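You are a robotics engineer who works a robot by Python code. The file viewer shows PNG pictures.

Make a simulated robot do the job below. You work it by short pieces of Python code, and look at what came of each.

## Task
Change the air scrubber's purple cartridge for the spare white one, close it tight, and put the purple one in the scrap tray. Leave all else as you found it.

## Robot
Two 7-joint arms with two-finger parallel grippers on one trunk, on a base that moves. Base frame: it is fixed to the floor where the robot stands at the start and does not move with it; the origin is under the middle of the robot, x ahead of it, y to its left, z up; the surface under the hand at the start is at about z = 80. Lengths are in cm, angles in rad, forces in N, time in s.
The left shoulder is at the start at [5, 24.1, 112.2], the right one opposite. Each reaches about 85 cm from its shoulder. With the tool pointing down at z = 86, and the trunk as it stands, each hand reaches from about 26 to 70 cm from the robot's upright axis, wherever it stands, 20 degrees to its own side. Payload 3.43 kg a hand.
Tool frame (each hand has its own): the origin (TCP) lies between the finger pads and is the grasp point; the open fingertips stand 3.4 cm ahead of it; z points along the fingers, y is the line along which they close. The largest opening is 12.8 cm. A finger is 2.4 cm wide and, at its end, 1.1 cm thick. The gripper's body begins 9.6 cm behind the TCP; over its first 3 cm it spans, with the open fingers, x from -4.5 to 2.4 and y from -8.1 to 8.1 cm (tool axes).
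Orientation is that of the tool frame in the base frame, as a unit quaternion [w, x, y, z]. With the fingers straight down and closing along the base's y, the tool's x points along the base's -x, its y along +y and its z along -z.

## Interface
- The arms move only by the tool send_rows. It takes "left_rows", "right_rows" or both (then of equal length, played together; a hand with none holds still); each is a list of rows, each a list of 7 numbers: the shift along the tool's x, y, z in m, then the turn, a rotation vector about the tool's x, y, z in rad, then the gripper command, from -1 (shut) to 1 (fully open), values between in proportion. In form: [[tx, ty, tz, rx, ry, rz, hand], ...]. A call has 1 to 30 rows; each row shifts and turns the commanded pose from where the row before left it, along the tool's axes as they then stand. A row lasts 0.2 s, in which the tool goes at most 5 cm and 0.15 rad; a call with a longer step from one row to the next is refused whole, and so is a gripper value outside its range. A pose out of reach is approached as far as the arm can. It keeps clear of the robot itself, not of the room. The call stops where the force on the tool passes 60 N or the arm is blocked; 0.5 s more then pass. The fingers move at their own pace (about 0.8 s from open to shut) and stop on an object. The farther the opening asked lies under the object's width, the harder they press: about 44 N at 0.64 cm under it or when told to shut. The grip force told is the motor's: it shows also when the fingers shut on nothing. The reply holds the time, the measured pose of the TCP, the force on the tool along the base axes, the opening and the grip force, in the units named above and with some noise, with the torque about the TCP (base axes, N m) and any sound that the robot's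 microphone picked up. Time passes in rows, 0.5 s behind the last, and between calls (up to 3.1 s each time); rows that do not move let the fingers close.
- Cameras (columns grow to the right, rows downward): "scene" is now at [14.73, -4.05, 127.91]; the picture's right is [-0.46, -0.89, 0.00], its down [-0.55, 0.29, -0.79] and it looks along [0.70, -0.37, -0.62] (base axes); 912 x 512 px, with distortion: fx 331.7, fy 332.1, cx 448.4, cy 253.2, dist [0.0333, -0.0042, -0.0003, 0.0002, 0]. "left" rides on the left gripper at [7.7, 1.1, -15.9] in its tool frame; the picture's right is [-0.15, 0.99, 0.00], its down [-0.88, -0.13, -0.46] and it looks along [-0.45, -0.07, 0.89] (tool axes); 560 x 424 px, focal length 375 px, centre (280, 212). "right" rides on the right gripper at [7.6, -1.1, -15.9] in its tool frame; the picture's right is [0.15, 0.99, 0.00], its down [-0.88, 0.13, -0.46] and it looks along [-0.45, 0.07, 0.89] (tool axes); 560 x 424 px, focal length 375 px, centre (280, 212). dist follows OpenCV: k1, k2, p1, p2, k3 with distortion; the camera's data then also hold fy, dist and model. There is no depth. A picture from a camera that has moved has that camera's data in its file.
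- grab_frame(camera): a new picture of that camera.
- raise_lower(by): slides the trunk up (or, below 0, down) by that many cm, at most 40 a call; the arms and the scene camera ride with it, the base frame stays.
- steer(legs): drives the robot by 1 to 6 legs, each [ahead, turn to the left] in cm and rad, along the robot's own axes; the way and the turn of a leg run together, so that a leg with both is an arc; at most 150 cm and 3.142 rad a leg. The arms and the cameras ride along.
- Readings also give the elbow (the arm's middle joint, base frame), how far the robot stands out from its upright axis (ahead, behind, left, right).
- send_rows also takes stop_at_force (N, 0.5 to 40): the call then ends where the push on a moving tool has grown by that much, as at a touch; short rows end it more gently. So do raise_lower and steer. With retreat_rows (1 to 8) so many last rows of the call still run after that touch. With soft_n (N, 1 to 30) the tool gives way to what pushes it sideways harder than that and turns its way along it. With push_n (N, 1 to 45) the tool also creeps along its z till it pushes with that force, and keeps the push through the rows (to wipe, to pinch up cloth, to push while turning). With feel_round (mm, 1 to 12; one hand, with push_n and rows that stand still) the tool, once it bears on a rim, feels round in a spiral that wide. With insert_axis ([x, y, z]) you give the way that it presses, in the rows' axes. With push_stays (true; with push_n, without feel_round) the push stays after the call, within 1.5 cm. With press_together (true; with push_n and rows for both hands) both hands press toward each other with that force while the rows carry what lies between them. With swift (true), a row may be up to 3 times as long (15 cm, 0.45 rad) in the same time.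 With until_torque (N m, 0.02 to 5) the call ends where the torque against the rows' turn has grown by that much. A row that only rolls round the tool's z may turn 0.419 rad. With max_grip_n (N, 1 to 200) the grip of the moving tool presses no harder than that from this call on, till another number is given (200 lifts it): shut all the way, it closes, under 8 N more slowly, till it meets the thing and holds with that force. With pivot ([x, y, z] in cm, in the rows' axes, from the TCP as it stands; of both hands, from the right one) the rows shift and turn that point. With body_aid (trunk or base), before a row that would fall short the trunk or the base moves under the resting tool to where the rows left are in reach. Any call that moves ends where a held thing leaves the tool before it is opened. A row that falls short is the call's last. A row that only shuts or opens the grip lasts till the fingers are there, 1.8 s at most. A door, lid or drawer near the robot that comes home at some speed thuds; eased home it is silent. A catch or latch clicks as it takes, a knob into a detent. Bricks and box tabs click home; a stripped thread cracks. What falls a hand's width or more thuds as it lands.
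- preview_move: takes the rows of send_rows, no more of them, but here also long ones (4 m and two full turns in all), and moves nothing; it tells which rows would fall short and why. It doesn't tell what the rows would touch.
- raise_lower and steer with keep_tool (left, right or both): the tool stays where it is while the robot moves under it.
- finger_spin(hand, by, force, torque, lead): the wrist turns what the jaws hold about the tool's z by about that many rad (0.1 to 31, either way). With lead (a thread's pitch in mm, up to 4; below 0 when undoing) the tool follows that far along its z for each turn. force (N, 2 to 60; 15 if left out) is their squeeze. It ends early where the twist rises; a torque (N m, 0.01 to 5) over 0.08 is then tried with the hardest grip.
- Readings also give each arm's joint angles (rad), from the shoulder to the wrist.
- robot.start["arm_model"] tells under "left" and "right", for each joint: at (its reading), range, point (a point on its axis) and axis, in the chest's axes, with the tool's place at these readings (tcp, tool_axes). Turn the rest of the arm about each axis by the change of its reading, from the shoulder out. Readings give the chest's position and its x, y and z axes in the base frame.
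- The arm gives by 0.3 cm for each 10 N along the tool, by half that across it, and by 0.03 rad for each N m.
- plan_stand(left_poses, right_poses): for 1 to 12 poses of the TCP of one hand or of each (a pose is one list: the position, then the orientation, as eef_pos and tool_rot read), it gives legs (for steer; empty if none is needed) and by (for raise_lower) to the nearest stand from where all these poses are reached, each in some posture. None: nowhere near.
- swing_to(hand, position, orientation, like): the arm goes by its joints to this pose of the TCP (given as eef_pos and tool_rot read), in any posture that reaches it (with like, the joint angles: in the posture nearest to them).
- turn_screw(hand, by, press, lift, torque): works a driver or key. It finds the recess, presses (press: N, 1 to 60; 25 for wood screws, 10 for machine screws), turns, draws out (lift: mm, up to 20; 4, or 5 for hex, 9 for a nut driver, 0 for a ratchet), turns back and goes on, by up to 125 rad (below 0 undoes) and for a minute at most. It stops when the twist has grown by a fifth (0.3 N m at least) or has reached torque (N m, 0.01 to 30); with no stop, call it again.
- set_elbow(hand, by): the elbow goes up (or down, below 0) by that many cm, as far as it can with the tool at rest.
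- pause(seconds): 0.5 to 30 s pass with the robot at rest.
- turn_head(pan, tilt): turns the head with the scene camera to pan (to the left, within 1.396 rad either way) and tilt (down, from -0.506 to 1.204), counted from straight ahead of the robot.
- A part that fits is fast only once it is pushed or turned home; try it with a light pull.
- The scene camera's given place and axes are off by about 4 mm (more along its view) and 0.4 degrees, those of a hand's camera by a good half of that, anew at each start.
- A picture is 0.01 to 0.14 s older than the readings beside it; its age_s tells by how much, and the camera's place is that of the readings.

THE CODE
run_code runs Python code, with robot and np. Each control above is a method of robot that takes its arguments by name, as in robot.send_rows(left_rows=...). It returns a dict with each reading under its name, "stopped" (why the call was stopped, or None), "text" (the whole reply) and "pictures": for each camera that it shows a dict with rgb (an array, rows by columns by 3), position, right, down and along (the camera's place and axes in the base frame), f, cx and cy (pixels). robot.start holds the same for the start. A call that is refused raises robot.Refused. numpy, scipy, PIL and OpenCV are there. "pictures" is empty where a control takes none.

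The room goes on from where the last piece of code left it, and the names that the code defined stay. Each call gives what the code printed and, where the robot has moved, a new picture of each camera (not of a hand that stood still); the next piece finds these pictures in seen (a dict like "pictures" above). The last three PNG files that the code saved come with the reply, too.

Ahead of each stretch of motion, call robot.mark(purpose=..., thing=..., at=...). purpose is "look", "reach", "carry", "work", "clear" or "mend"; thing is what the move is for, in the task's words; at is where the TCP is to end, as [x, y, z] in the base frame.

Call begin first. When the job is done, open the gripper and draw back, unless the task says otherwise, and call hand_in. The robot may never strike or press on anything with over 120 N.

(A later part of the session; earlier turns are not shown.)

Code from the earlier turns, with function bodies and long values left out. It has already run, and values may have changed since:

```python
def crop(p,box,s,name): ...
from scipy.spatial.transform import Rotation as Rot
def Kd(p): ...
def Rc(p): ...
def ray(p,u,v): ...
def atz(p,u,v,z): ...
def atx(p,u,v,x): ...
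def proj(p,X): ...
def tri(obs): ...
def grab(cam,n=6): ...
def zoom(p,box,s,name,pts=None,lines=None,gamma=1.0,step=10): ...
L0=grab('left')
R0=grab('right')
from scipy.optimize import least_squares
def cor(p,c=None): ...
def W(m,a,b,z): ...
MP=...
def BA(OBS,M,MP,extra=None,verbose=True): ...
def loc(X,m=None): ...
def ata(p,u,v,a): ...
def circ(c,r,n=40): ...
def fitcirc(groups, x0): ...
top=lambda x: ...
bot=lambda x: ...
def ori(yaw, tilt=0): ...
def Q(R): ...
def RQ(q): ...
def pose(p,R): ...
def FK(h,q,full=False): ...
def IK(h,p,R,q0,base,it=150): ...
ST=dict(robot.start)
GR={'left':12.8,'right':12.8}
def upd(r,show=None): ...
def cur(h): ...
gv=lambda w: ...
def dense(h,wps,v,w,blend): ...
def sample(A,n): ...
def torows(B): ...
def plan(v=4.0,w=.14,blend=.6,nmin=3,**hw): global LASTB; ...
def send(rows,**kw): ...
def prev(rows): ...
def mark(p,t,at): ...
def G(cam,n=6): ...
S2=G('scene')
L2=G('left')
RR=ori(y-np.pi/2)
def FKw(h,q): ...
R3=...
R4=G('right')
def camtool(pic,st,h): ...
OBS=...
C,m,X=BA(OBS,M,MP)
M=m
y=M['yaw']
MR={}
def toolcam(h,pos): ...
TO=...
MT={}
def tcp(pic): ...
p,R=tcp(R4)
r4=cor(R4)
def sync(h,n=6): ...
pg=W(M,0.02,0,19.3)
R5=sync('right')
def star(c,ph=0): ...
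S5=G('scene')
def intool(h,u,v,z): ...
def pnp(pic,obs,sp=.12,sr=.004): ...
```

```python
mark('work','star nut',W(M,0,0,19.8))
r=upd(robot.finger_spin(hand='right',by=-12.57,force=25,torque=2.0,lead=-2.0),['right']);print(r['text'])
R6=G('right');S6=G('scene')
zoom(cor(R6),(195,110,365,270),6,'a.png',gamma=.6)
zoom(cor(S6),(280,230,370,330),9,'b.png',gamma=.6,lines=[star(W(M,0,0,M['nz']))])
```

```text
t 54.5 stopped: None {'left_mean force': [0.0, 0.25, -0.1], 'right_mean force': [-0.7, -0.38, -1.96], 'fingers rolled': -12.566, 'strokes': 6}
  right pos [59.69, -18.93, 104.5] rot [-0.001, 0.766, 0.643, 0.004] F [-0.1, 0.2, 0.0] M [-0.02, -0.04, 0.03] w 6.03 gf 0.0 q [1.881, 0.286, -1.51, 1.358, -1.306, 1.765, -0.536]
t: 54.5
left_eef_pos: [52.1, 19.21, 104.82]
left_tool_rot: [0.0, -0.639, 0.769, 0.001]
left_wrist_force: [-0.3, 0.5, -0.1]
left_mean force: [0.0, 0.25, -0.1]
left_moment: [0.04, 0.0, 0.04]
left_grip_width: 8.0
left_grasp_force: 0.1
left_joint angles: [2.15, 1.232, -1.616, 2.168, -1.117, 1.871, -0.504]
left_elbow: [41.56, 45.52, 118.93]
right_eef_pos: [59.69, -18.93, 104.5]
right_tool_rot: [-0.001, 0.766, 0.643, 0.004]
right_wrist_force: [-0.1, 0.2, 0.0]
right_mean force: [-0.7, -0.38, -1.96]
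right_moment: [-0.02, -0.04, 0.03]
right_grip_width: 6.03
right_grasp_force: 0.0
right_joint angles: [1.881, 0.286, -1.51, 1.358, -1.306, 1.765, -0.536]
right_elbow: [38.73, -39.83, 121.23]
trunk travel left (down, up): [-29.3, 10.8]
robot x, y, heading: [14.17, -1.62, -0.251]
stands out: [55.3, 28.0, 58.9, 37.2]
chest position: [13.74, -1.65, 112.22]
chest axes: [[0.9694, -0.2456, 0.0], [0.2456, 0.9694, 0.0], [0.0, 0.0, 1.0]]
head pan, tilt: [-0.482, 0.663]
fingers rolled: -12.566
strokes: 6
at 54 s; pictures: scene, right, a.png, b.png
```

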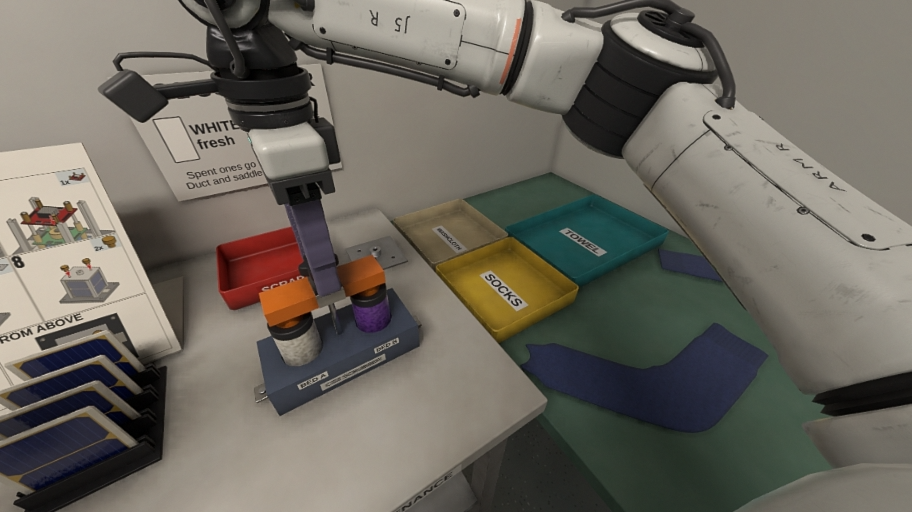

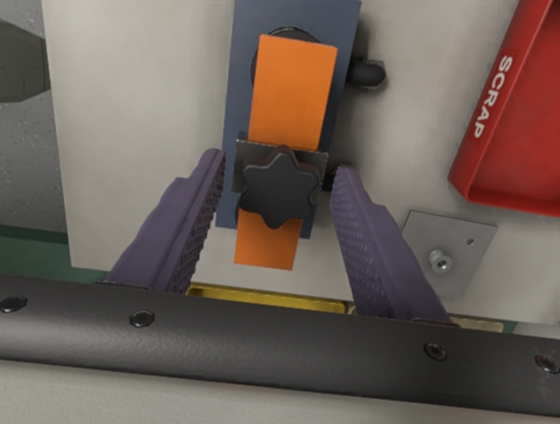

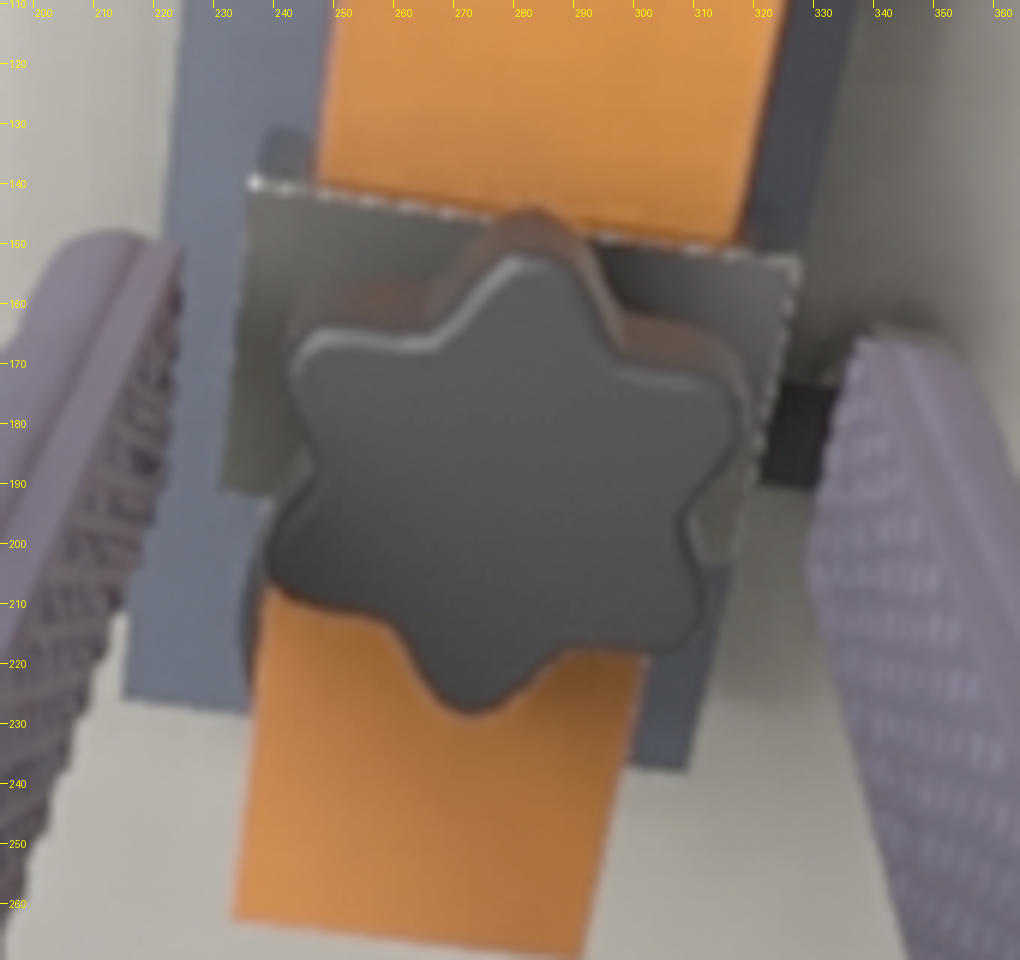

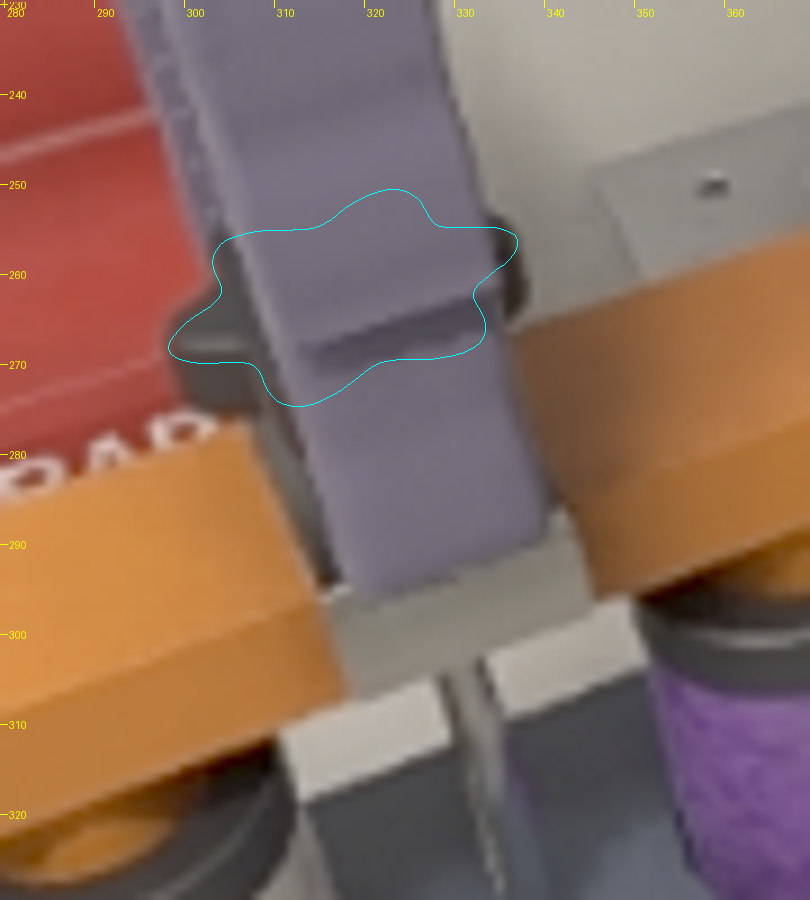

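```python
from scipy.ndimage import map_coordinates
def shift(A,B,box,x0=(0,0)):
    a=A['rgb'].astype(float);b=B['rgb'].astype(float);vv,uu=np.mgrid[box[1]:box[3],box[0]:box[2]]
    def f(x): return np.concatenate([(x[2]*map_coordinates(b[...,c],[vv+x[1],uu+x[0]],order=1)-a[vv,uu,c]).ravel() for c in range(3)])
    return least_squares(f,[x0[0]+.1,x0[1]+.1,1]).x[:2]
d=shift(S5,S6,(295,262,305,279),(0,-1))-shift(S5,S6,(255,285,280,330));pz=np.diff(proj(cor(S6),[W(M,0,2,17.2),W(M,0,2,18.2)]),axis=0)[0]
print('rise',d@pz/(pz@pz))
mark('work','star nut',W(M,0,0,20.4))
r=upd(robot.finger_spin(hand='right',by=-29.32,force=15,lead=-1.25),['right'])
R7=G('right');S7=G('scene')
zoom(cor(R7),(195,110,365,270),6,'a.png',gamma=.6)
zoom(cor(S7),(280,230,370,330),9,'b.png',gamma=.6,lines=[star(W(M,0,0,M['nz']))])
```

```text
rise 0.12667888919561884
t 91.5 stopped: it has come off its thread and is still held {'fingers rolled': -14.661, 'strokes': 6}
  right pos [59.62, -19.06, 105.17] rot [-0.003, -0.178, 0.984, 0.005] F [-0.1, 0.0, 0.4] M [-0.02, -0.01, 0.01] w 3.91 gf 12.0 q [1.841, 0.269, -1.431, 1.326, -1.349, 1.833, -2.642]
at 92 s; pictures: scene, right, a.png, b.png
```

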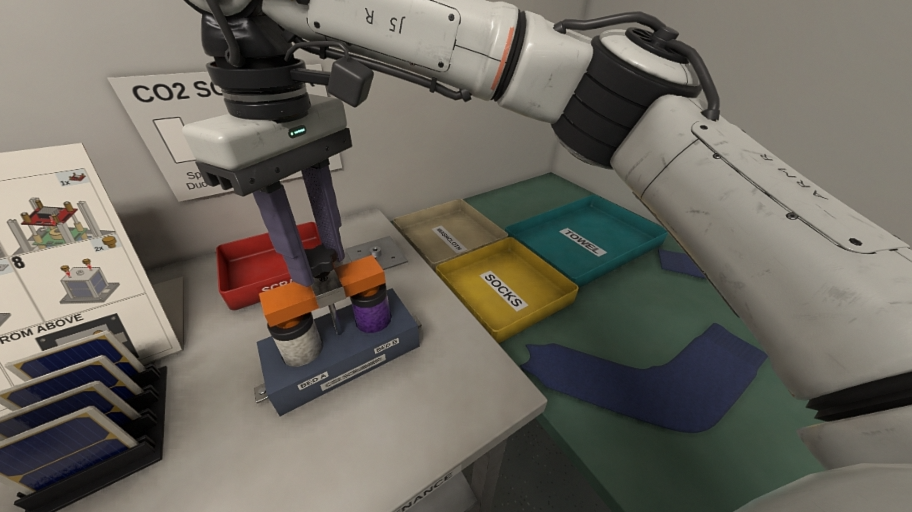

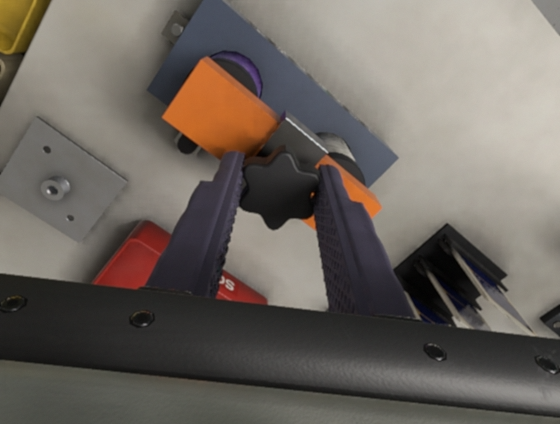

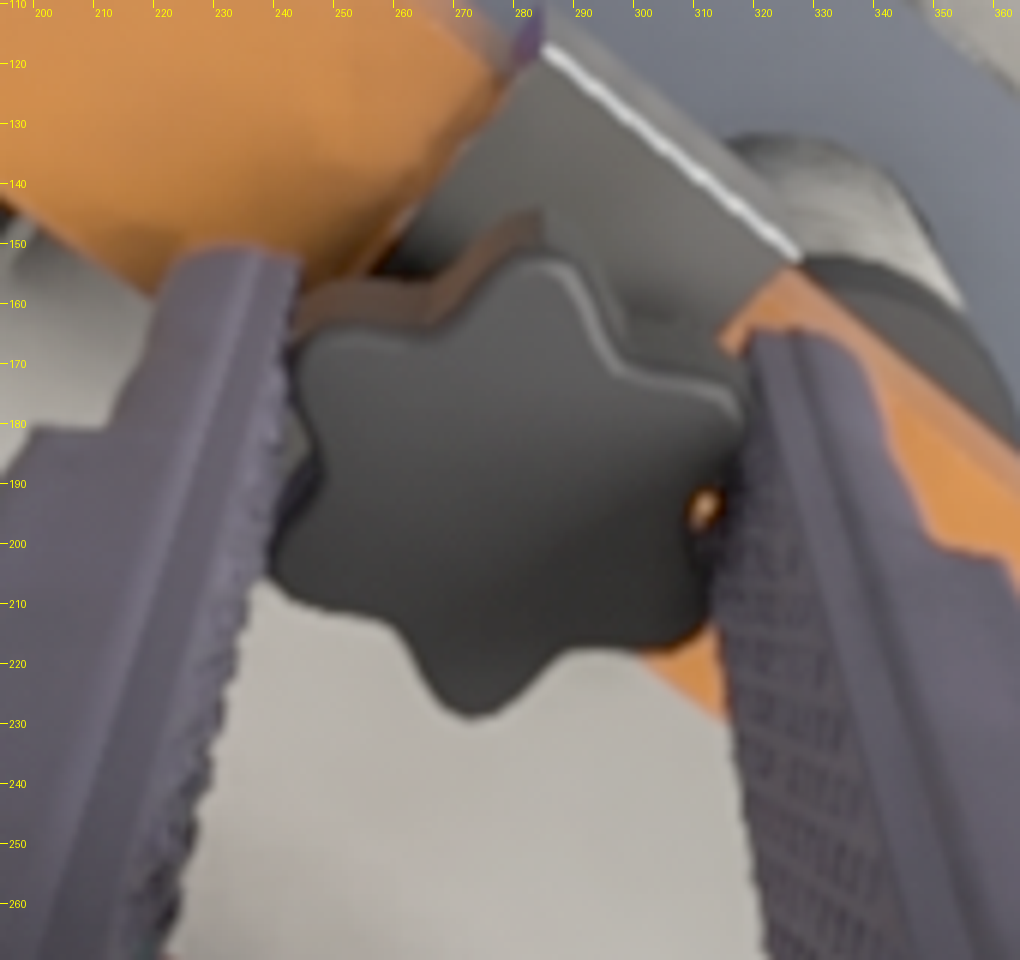

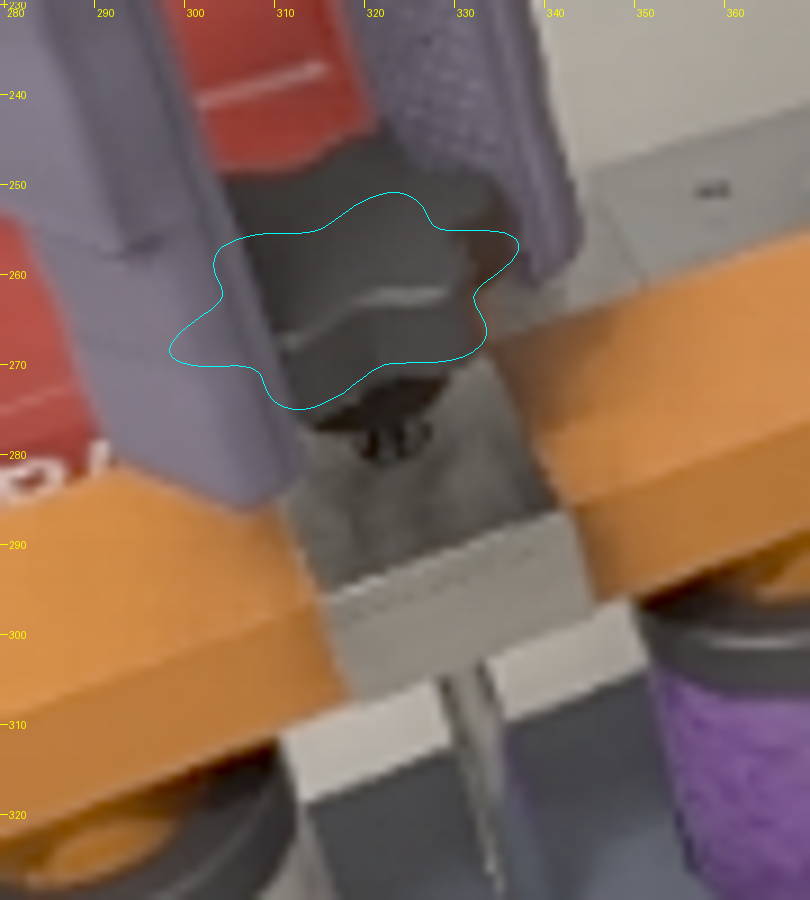

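```python
GR['right']=0
RN=ori(y-np.pi/2+1.047);NP=(-13,9)
p,R=cur('right')
rows=plan(right=[(p+[0,0,2.5],None,0,1.5),(W(M,-8,3,21),ori(y-np.pi/2+1.6)),(W(M,*NP,10),RN),(W(M,*NP,5.0),RN,0,2.5)],blend=.5);prev(rows)
mark('carry','star nut',W(M,*NP,4.05))
r=send(rows,max_grip_n=20)
def down(h,dz,n,**kw):
    p,R=cur(h);s=R.inv().apply([0,0,-dz/n/100]);return send({h+'_rows':[[float(v) for v in s]+[0,0,0,gv(GR[h])]]*n},**kw)
if not r['stopped']: r=down('right',1.3,6,stop_at_force=3)
R8=G('right');S8=G('scene')
zoom(cor(S8),(280,250,370,330),11,'a.png',gamma=.6,pts=[W(M,0,0,15.25),W(M,0,0,16)])
zoom(cor(S8),(240,410,360,512),8,'b.png',gamma=.6)
```

```text
preview {'right_rows': 15} every row is in reach
t 95.0 stopped: None {"right joints allow a turn about the tool's z of": [4.538, -1.92]}
  right pos [48.35, -7.54, 89.95] rot [-0.002, 0.343, 0.939, 0.0] F [-0.4, 0.4, 0.0] M [-0.01, 0.04, 0.03] w 3.92 gf 16.8 q [1.775, 0.154, -1.723, 1.827, -1.4, 1.405, -1.047]
t 96.7 stopped: stopped in row 6 (right hand): the force on the tool changed by as much as was asked; the commanded pose now lies on the row's line, as far along as the tool got {"right joints allow a turn about the tool's z of": [4.538, -1.92], 'stopped in row 6 (right hand)': "the force on the tool changed by as much as was asked; the commanded pose now lies on the row's line, as far along as the tool got"}
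  right pos [48.53, -7.63, 88.99] rot [-0.002, 0.343, 0.939, 0.0] F [0.4, 0.9, 1.0] M [0.0, 0.03, 0.01] w 3.92 gf 16.9 q [1.758, 0.152, -1.738, 1.826, -1.421, 1.393, -1.047]
at 97 s; pictures: scene, right, a.png, b.png
```

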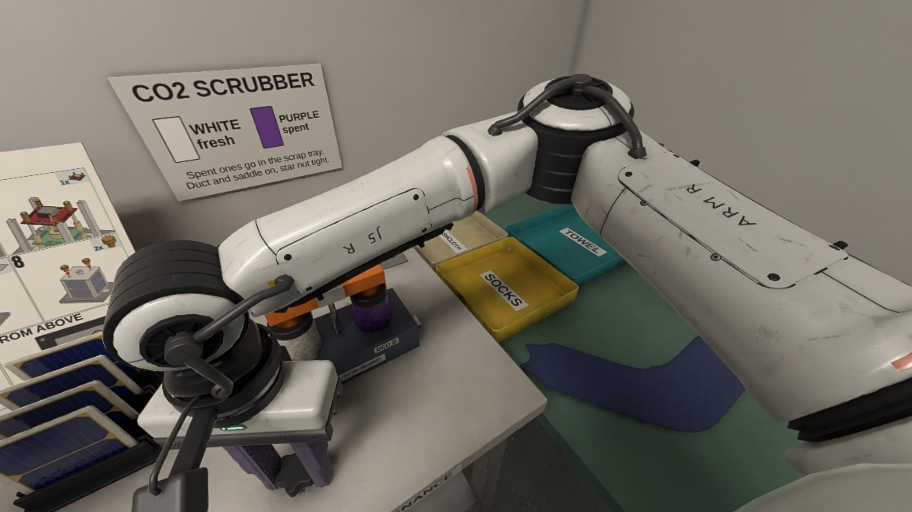

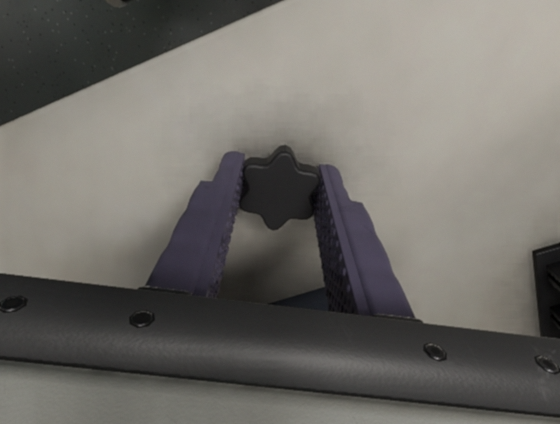

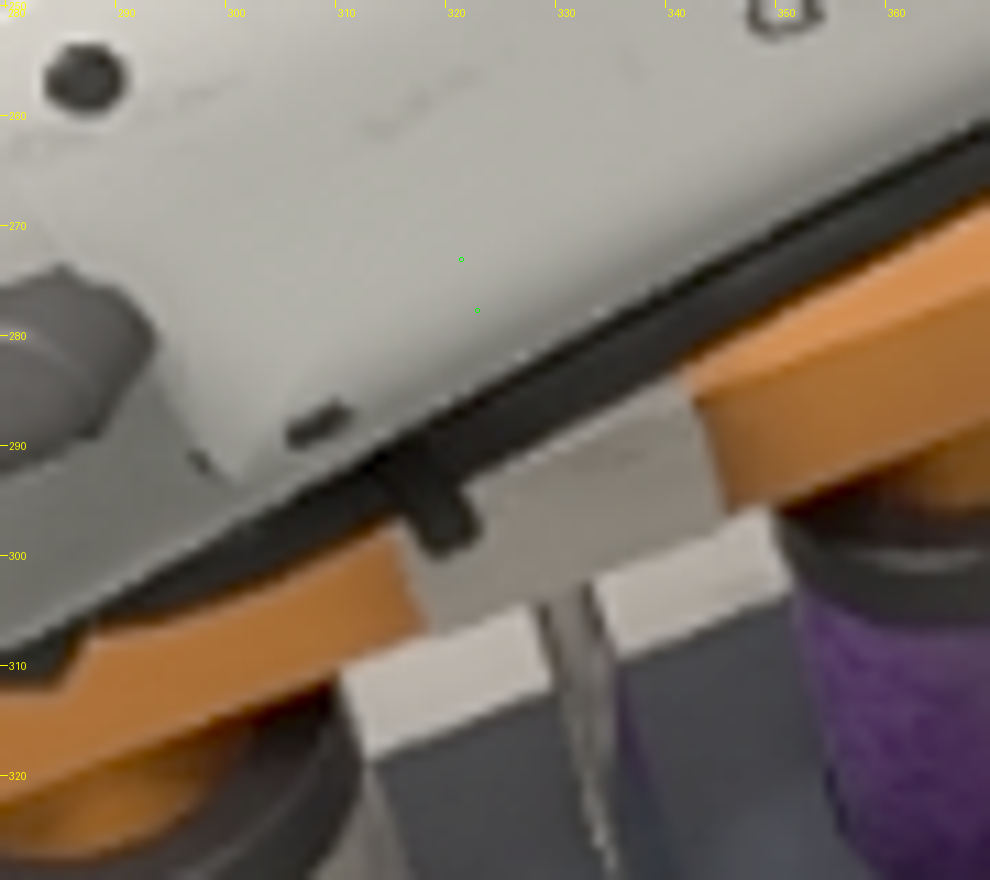

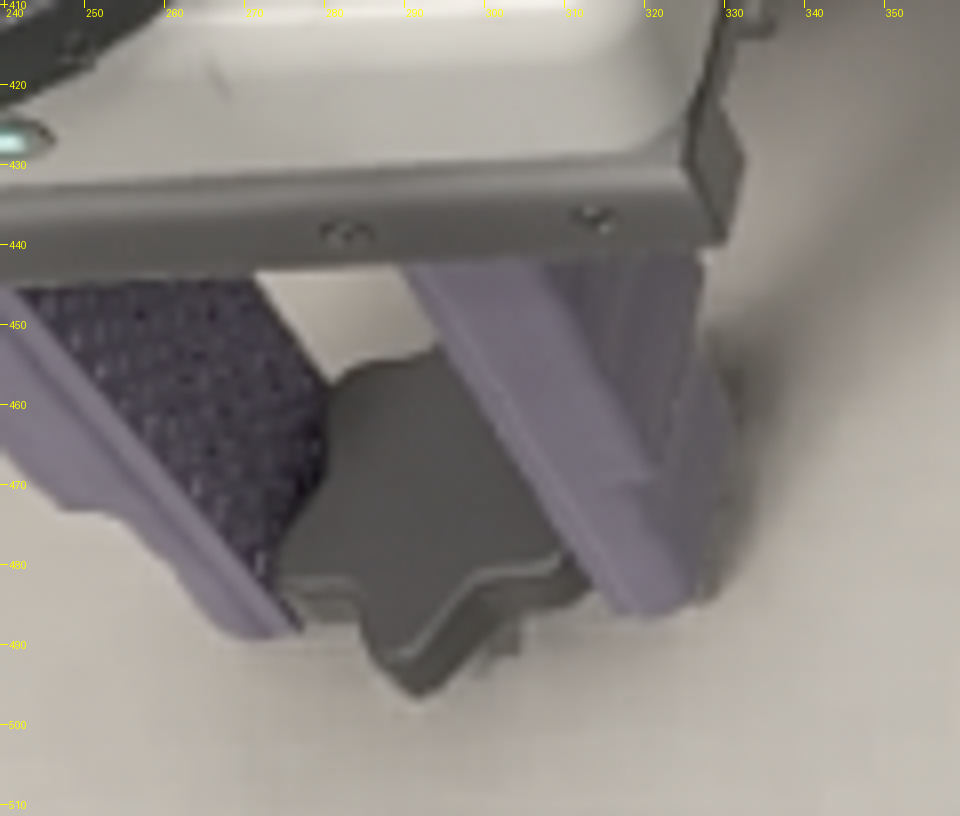

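```python
NUTP=cur('right')[0].copy()
def grip(h,w,**kw): return send({h+'_rows':[[0,0,0,0,0,0,gv(w)]]},**kw)
mark('clear','star nut',W(M,*NP,9))
grip('right',6.0)
mark('reach','saddle',W(M,0,0,21.5))
r=send(plan(right=[(W(M,*NP,10),RN,6.0,3),(W(M,-8.5,4,21.5),ori(y-np.pi/2+.35),7.4),(W(M,0,0,21.5),RR,7.4)],blend=.5))
R9=G('right');S9=G('scene')
zoom(cor(R9),(200,100,350,230),7,'a.png',gamma=.6)
zoom(cor(S9),(240,410,360,512),8,'b.png',gamma=.6,lines=[star(W(M,*NP,2.6))])
```

```text
t 97.5 stopped: None {'left_mean force': [-0.07, -0.27, 0.34], 'right_mean force': [-0.19, -0.29, 0.07], "right joints allow a turn about the tool's z of": [4.538, -1.92]}
  right pos [48.53, -7.63, 88.99] rot [-0.002, 0.343, 0.939, 0.0] F [0.6, -0.1, 0.2] M [0.0, 0.01, 0.0] w 6.01 gf 0.1 q [1.758, 0.152, -1.738, 1.826, -1.421, 1.393, -1.047]
t 100.5 stopped: None {"right joints allow a turn about the tool's z of": [4.014, -2.443]}
  right pos [59.47, -19.09, 106.23] rot [-0.001, 0.769, 0.639, -0.001] F [-0.5, -0.6, 0.4] M [-0.03, 0.01, 0.01] w 7.21 gf 0.1 q [2.019, 0.269, -1.669, 1.319, -1.155, 1.702, -0.578]
at 101 s; pictures: scene, right, a.png, b.png
```

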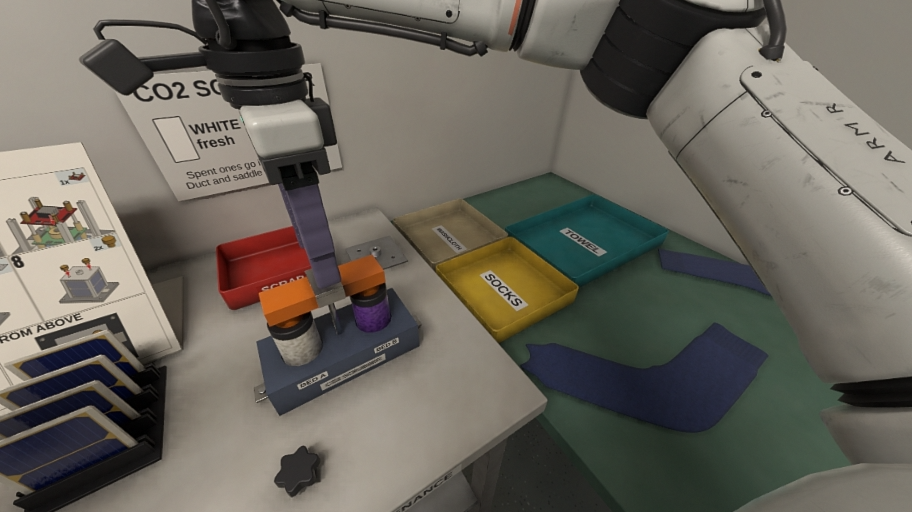

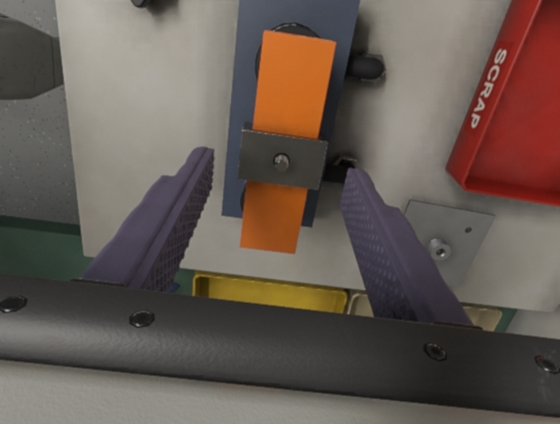

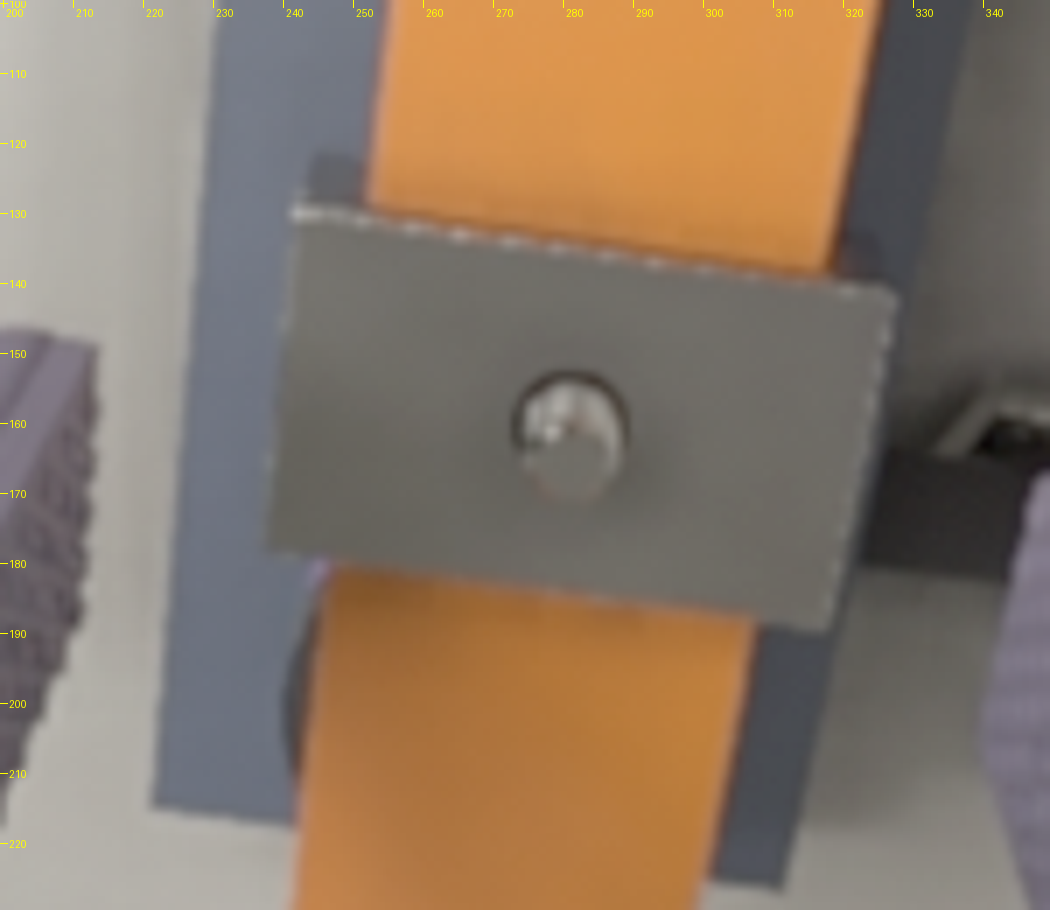

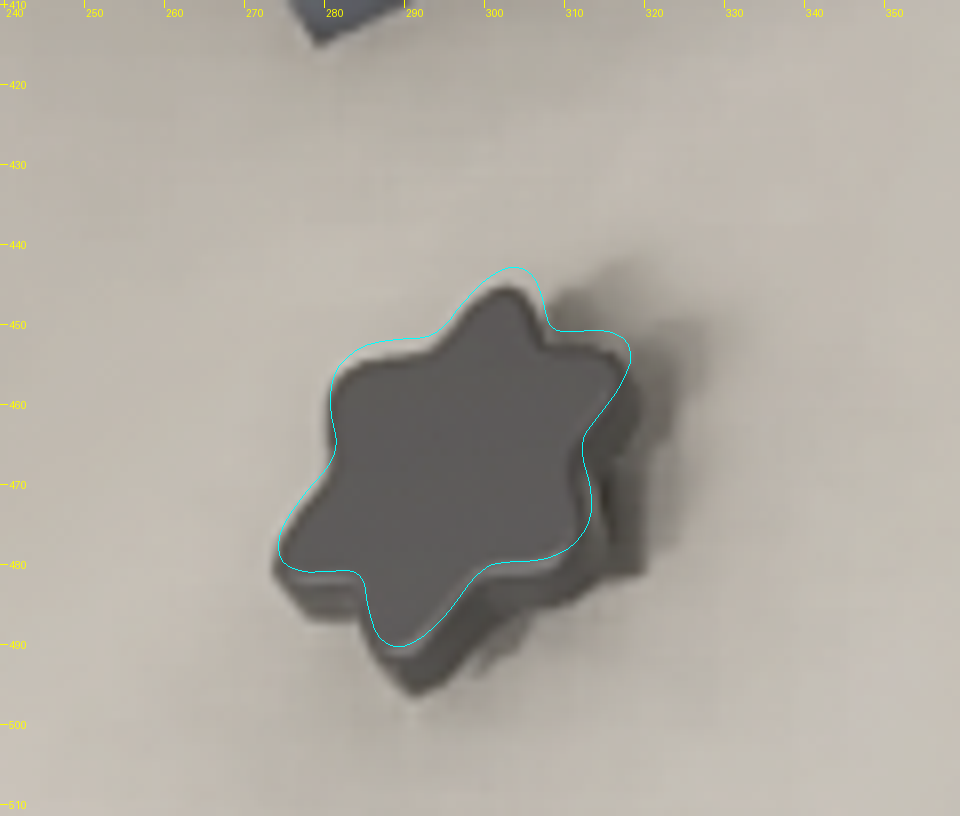

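```python
SAD=[W(M,-2.63,1.6,15.25),W(M,2.65,1.6,15.25),W(M,2.65,-1.64,15.25),W(M,-2.63,-1.64,15.25)]
q9,p9,Rr9=pnp(R9,[('FTR',221,215),('BTR',311.5,226.8),('dFL',262.5,31),('dBL',336,41.5),('dFR',240.5,246.5),('dBR',295.5,253),(SAD[0],241.3,129.3),(SAD[1],328,140.7),(SAD[2],318,190),(SAD[3],237.7,178.5)])
print('hole',loc(atz(q9,281,160.3,M['z']+15.25)),'tip',loc(atz(q9,281,166,M['z']+16.1)),loc(cur('right')[0]))
def setcur(h,p,R): ST[h+'_eef_pos']=list(p);ST[h+'_tool_rot']=Q(R)
setcur('right',p9,Rr9)
mark('reach','saddle',W(M,0,0,17.1))
r=send(plan(right=[(W(M,0,0,17.1),RR,7.2)],v=1.8))
R10=G('right');zoom(cor(R10),(190,100,370,260),6,'a.png',gamma=.6)
print(proj(toolcam('right',MT['right']),[[0,0,1.85],[0,0,1.0]]))
```

```text
pnp tcp [-0.15 -0.05 21.69] z [-0.0002, -0.0005, -1.0] res 1.0
hole [-0.02 -0.03 15.25] tip [-0.01 -0.1  16.1 ] [-0.18 -0.19 21.43]
t 102.1 stopped: None {"right joints allow a turn about the tool's z of": [4.014, -2.443]}
  right pos [59.76, -19.04, 101.67] rot [0.0, 0.766, 0.643, -0.001] F [0.2, 0.5, -0.1] M [0.01, 0.0, 0.03] w 7.21 gf 0.1 q [1.95, 0.286, -1.702, 1.386, -1.211, 1.621, -0.56]
[[278.46 189.48]
 [278.37 196.28]]
at 102 s; pictures: scene, right, a.png
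```

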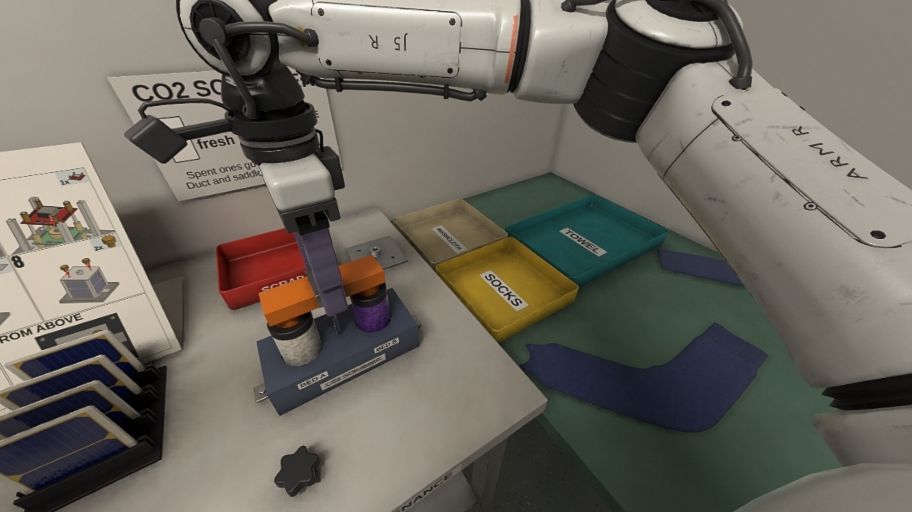

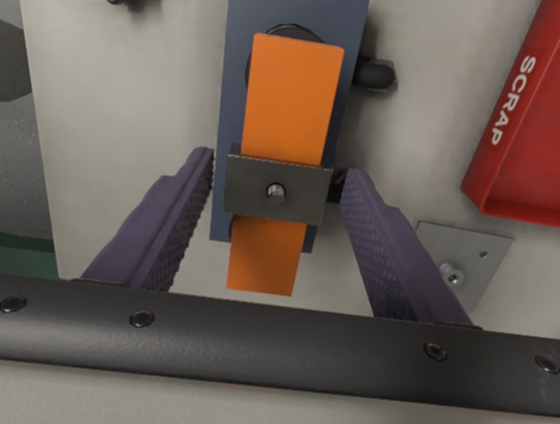

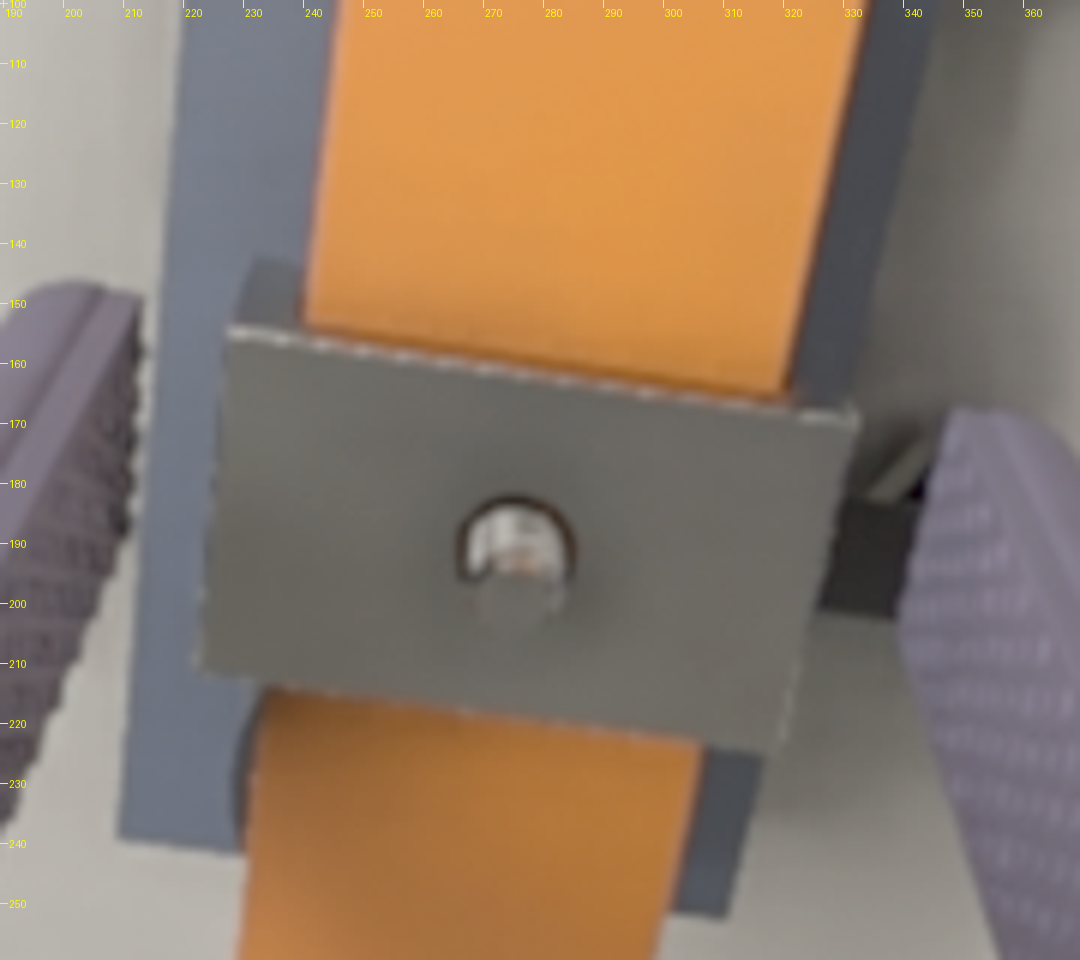

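```python
r=send({'right_rows':[[0,-.0012,0,0,0,0,gv(6)],[0,0,0,0,0,0,-1]]},max_grip_n=20)
R11=G('right');SADGRIP=cur('right')[0].copy()
SPK=(-13,2.3)
if 4.9<r['right_grip_width']<5.5:
    p,R=cur('right');mark('carry','saddle',W(M,*SPK,3.8))
    r=send(plan(right=[(p+[0,0,4.8],None,0,1.5),(W(M,-8.5,1.5,21.5),RR),(W(M,*SPK,11),RR),(W(M,*SPK,4.8),RR,0,2.5)],blend=.45))
    if not r['stopped']: r=down('right',1.5,7,stop_at_force=3)
R12=G('right');S12=G('scene')
zoom(cor(R11),(190,100,370,260),5,'a.png',gamma=.6);zoom(cor(R12),(190,100,370,260),5,'b.png',gamma=.6)
```

```text
t 103.8 stopped: None {"right joints allow a turn about the tool's z of": [4.014, -2.443]}
  right pos [59.81, -18.97, 101.77] rot [0.0, 0.766, 0.643, -0.001] F [0.1, 0.0, -0.9] M [-0.02, 0.03, 0.02] w 5.19 gf 18.1 q [1.95, 0.288, -1.7, 1.389, -1.211, 1.621, -0.557]
t 107.1 stopped: None {"right joints allow a turn about the tool's z of": [3.665, -2.967]}
  right pos [47.26, -14.11, 89.38] rot [0.002, 0.769, 0.639, 0.0] F [0.2, 0.0, -1.6] M [-0.05, 0.02, -0.02] w 5.19 gf 18.2 q [1.861, 0.349, -1.836, 1.986, -1.384, 1.318, -0.059]
t 108.9 stopped: stopped in row 7 (right hand): the force on the tool changed by as much as was asked; the commanded pose now lies on the row's line, as far along as the tool got {"right joints allow a turn about the tool's z of": [3.665, -2.967], 'stopped in row 7 (right hand)': "the force on the tool changed by as much as was asked; the commanded pose now lies on the row's line, as far along as the tool got"}
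  right pos [47.23, -14.36, 88.39] rot [0.001, 0.769, 0.639, 0.0] F [-0.4, -0.8, 0.2] M [-0.01, 0.03, 0.02] w 5.19 gf 18.5 q [1.843, 0.351, -1.85, 1.988, -1.407, 1.304, -0.056]
at 109 s; pictures: scene, right, a.png, b.png
```

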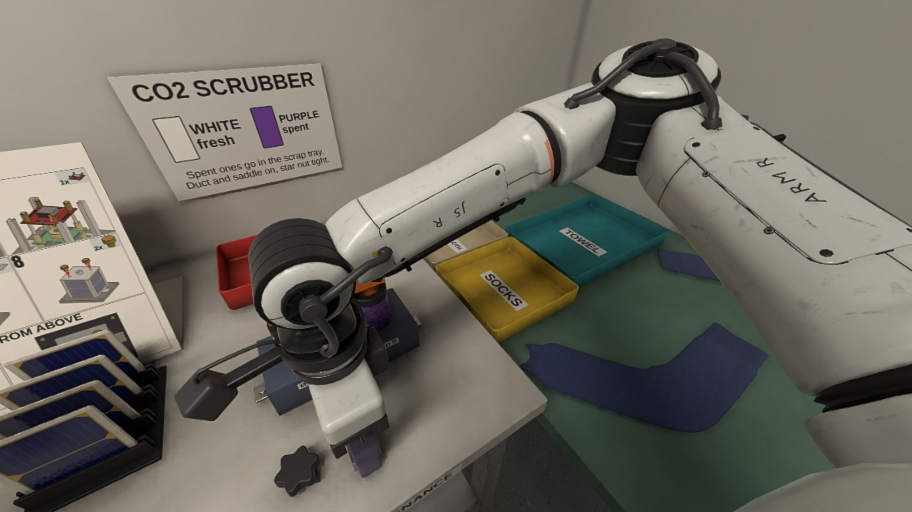

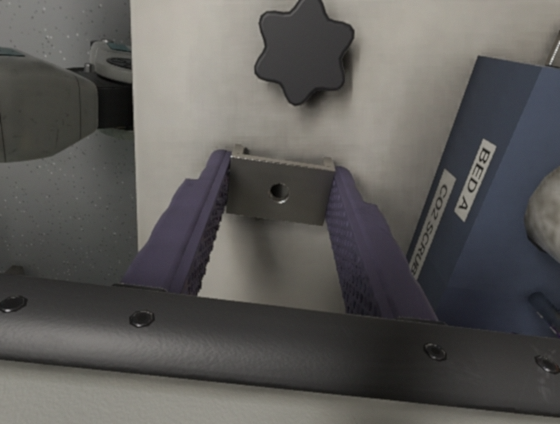

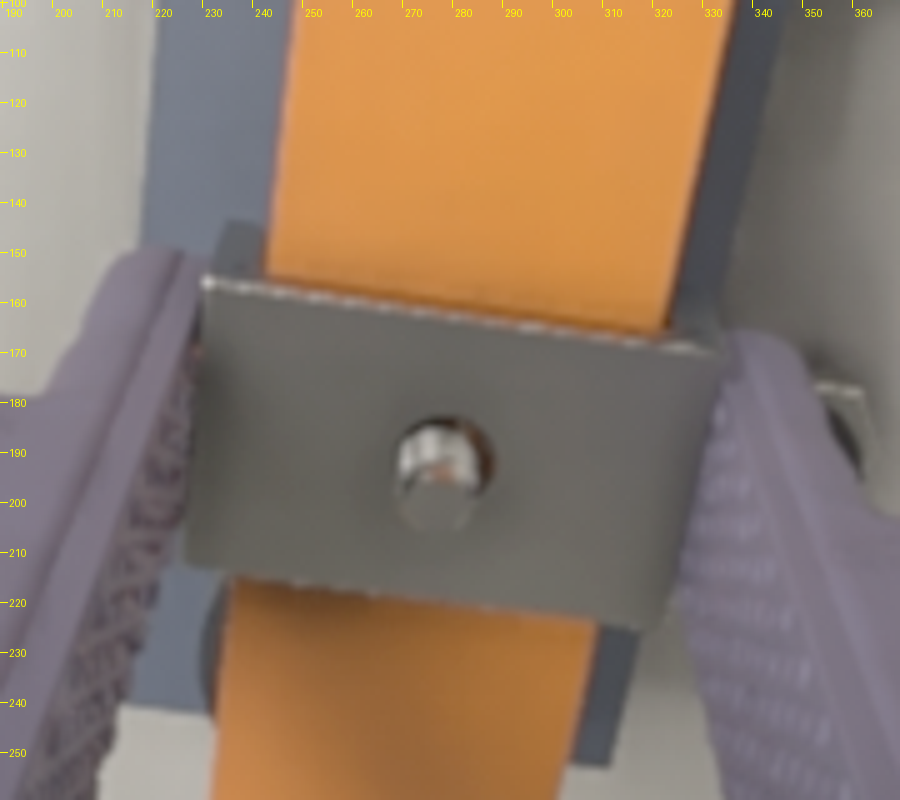

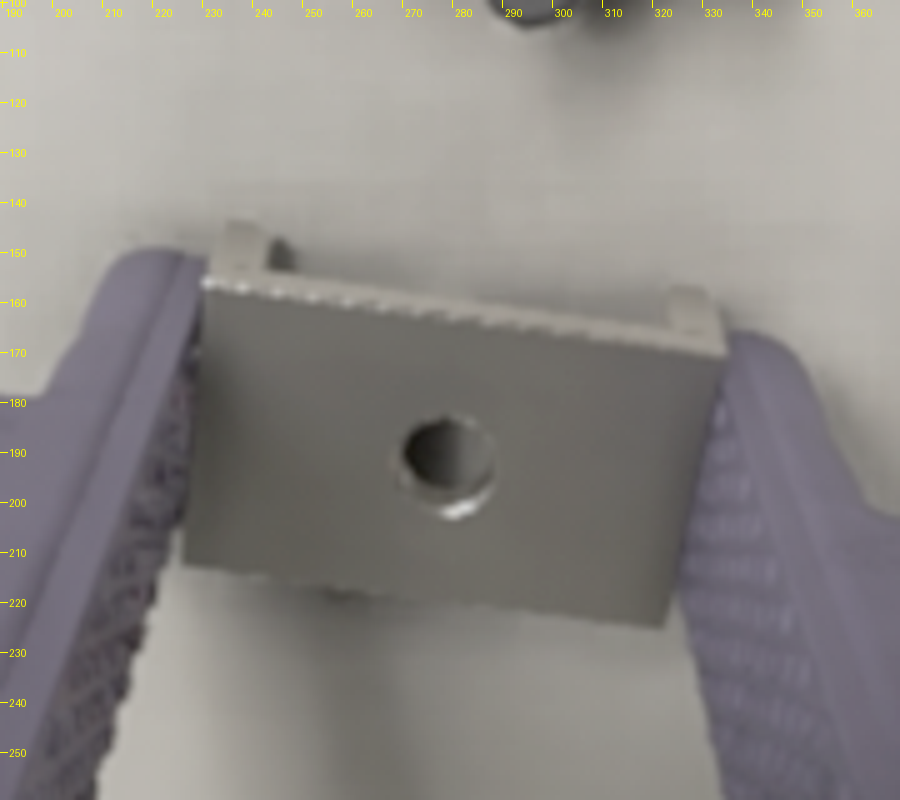

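```python
SADP=cur('right')[0].copy()
mark('clear','saddle',W(M,*SPK,9))
grip('right',7.0)
mark('reach','duct',W(M,0,0,15.7))
rows=plan(right=[(W(M,*SPK,10),RR,7.0,3),(W(M,-9,1.5,21.5),RR),(W(M,0,0,21.5),RR,7.0,3),(W(M,0,0,15.7),RR,7.0,1.8)],blend=.4)
print(np.array([loc(b[:3]) for b in LASTB['right']]))
r=send(rows)
R13=G('right');S13=G('scene')
zoom(cor(R13),(180,20,400,320),3.5,'a.png',gamma=.6,step=20)
zoom(cor(R13),(235,160,325,240),10,'b.png',gamma=.6)
print(proj(toolcam('right',MT['right']),[[0,0,.95],[0,0,-.4]]))
```

```text
t 109.7 stopped: None {'left_mean force': [-0.14, -0.33, 0.08], 'right_mean force': [0.17, -0.15, 0.08], "right joints allow a turn about the tool's z of": [3.665, -2.967]}
  right pos [47.23, -14.35, 88.39] rot [0.001, 0.769, 0.639, 0.0] F [0.8, 0.9, 0.9] M [0.02, 0.04, -0.04] w 6.97 gf 0.1 q [1.843, 0.351, -1.85, 1.988, -1.405, 1.304, -0.056]
[[-13.08   2.26   3.59]
 [-13.07   2.26   4.07]
 [-13.05   2.27   5.5 ]
 [-13.02   2.29   7.89]
 [-12.59   2.22  10.99]
 [-11.42   1.98  14.54]
 [-10.17   1.73  18.13]
 [ -8.6    1.44  21.01]
 [ -5.99   1.    21.5 ]
 [ -3.17   0.53  21.5 ]
 [ -0.67   0.11  21.31]
 [ -0.01   0.    19.99]
 [ -0.    -0.    18.28]
 [ -0.    -0.    16.84]
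 [ -0.    -0.    15.99]
 [ -0.    -0.    15.7 ]]
t 113.1 stopped: None {"right joints allow a turn about the tool's z of": [4.014, -2.443]}
  right pos [59.56, -18.85, 100.6] rot [0.002, 0.766, 0.643, 0.001] F [-0.7, 1.0, -1.6] M [-0.03, 0.01, 0.02] w 6.97 gf 0.0 q [1.937, 0.293, -1.714, 1.415, -1.223, 1.592, -0.543]
[[278.36 196.7 ]
 [278.2  208.77]]
at 113 s; pictures: scene, right, a.png, b.png
```

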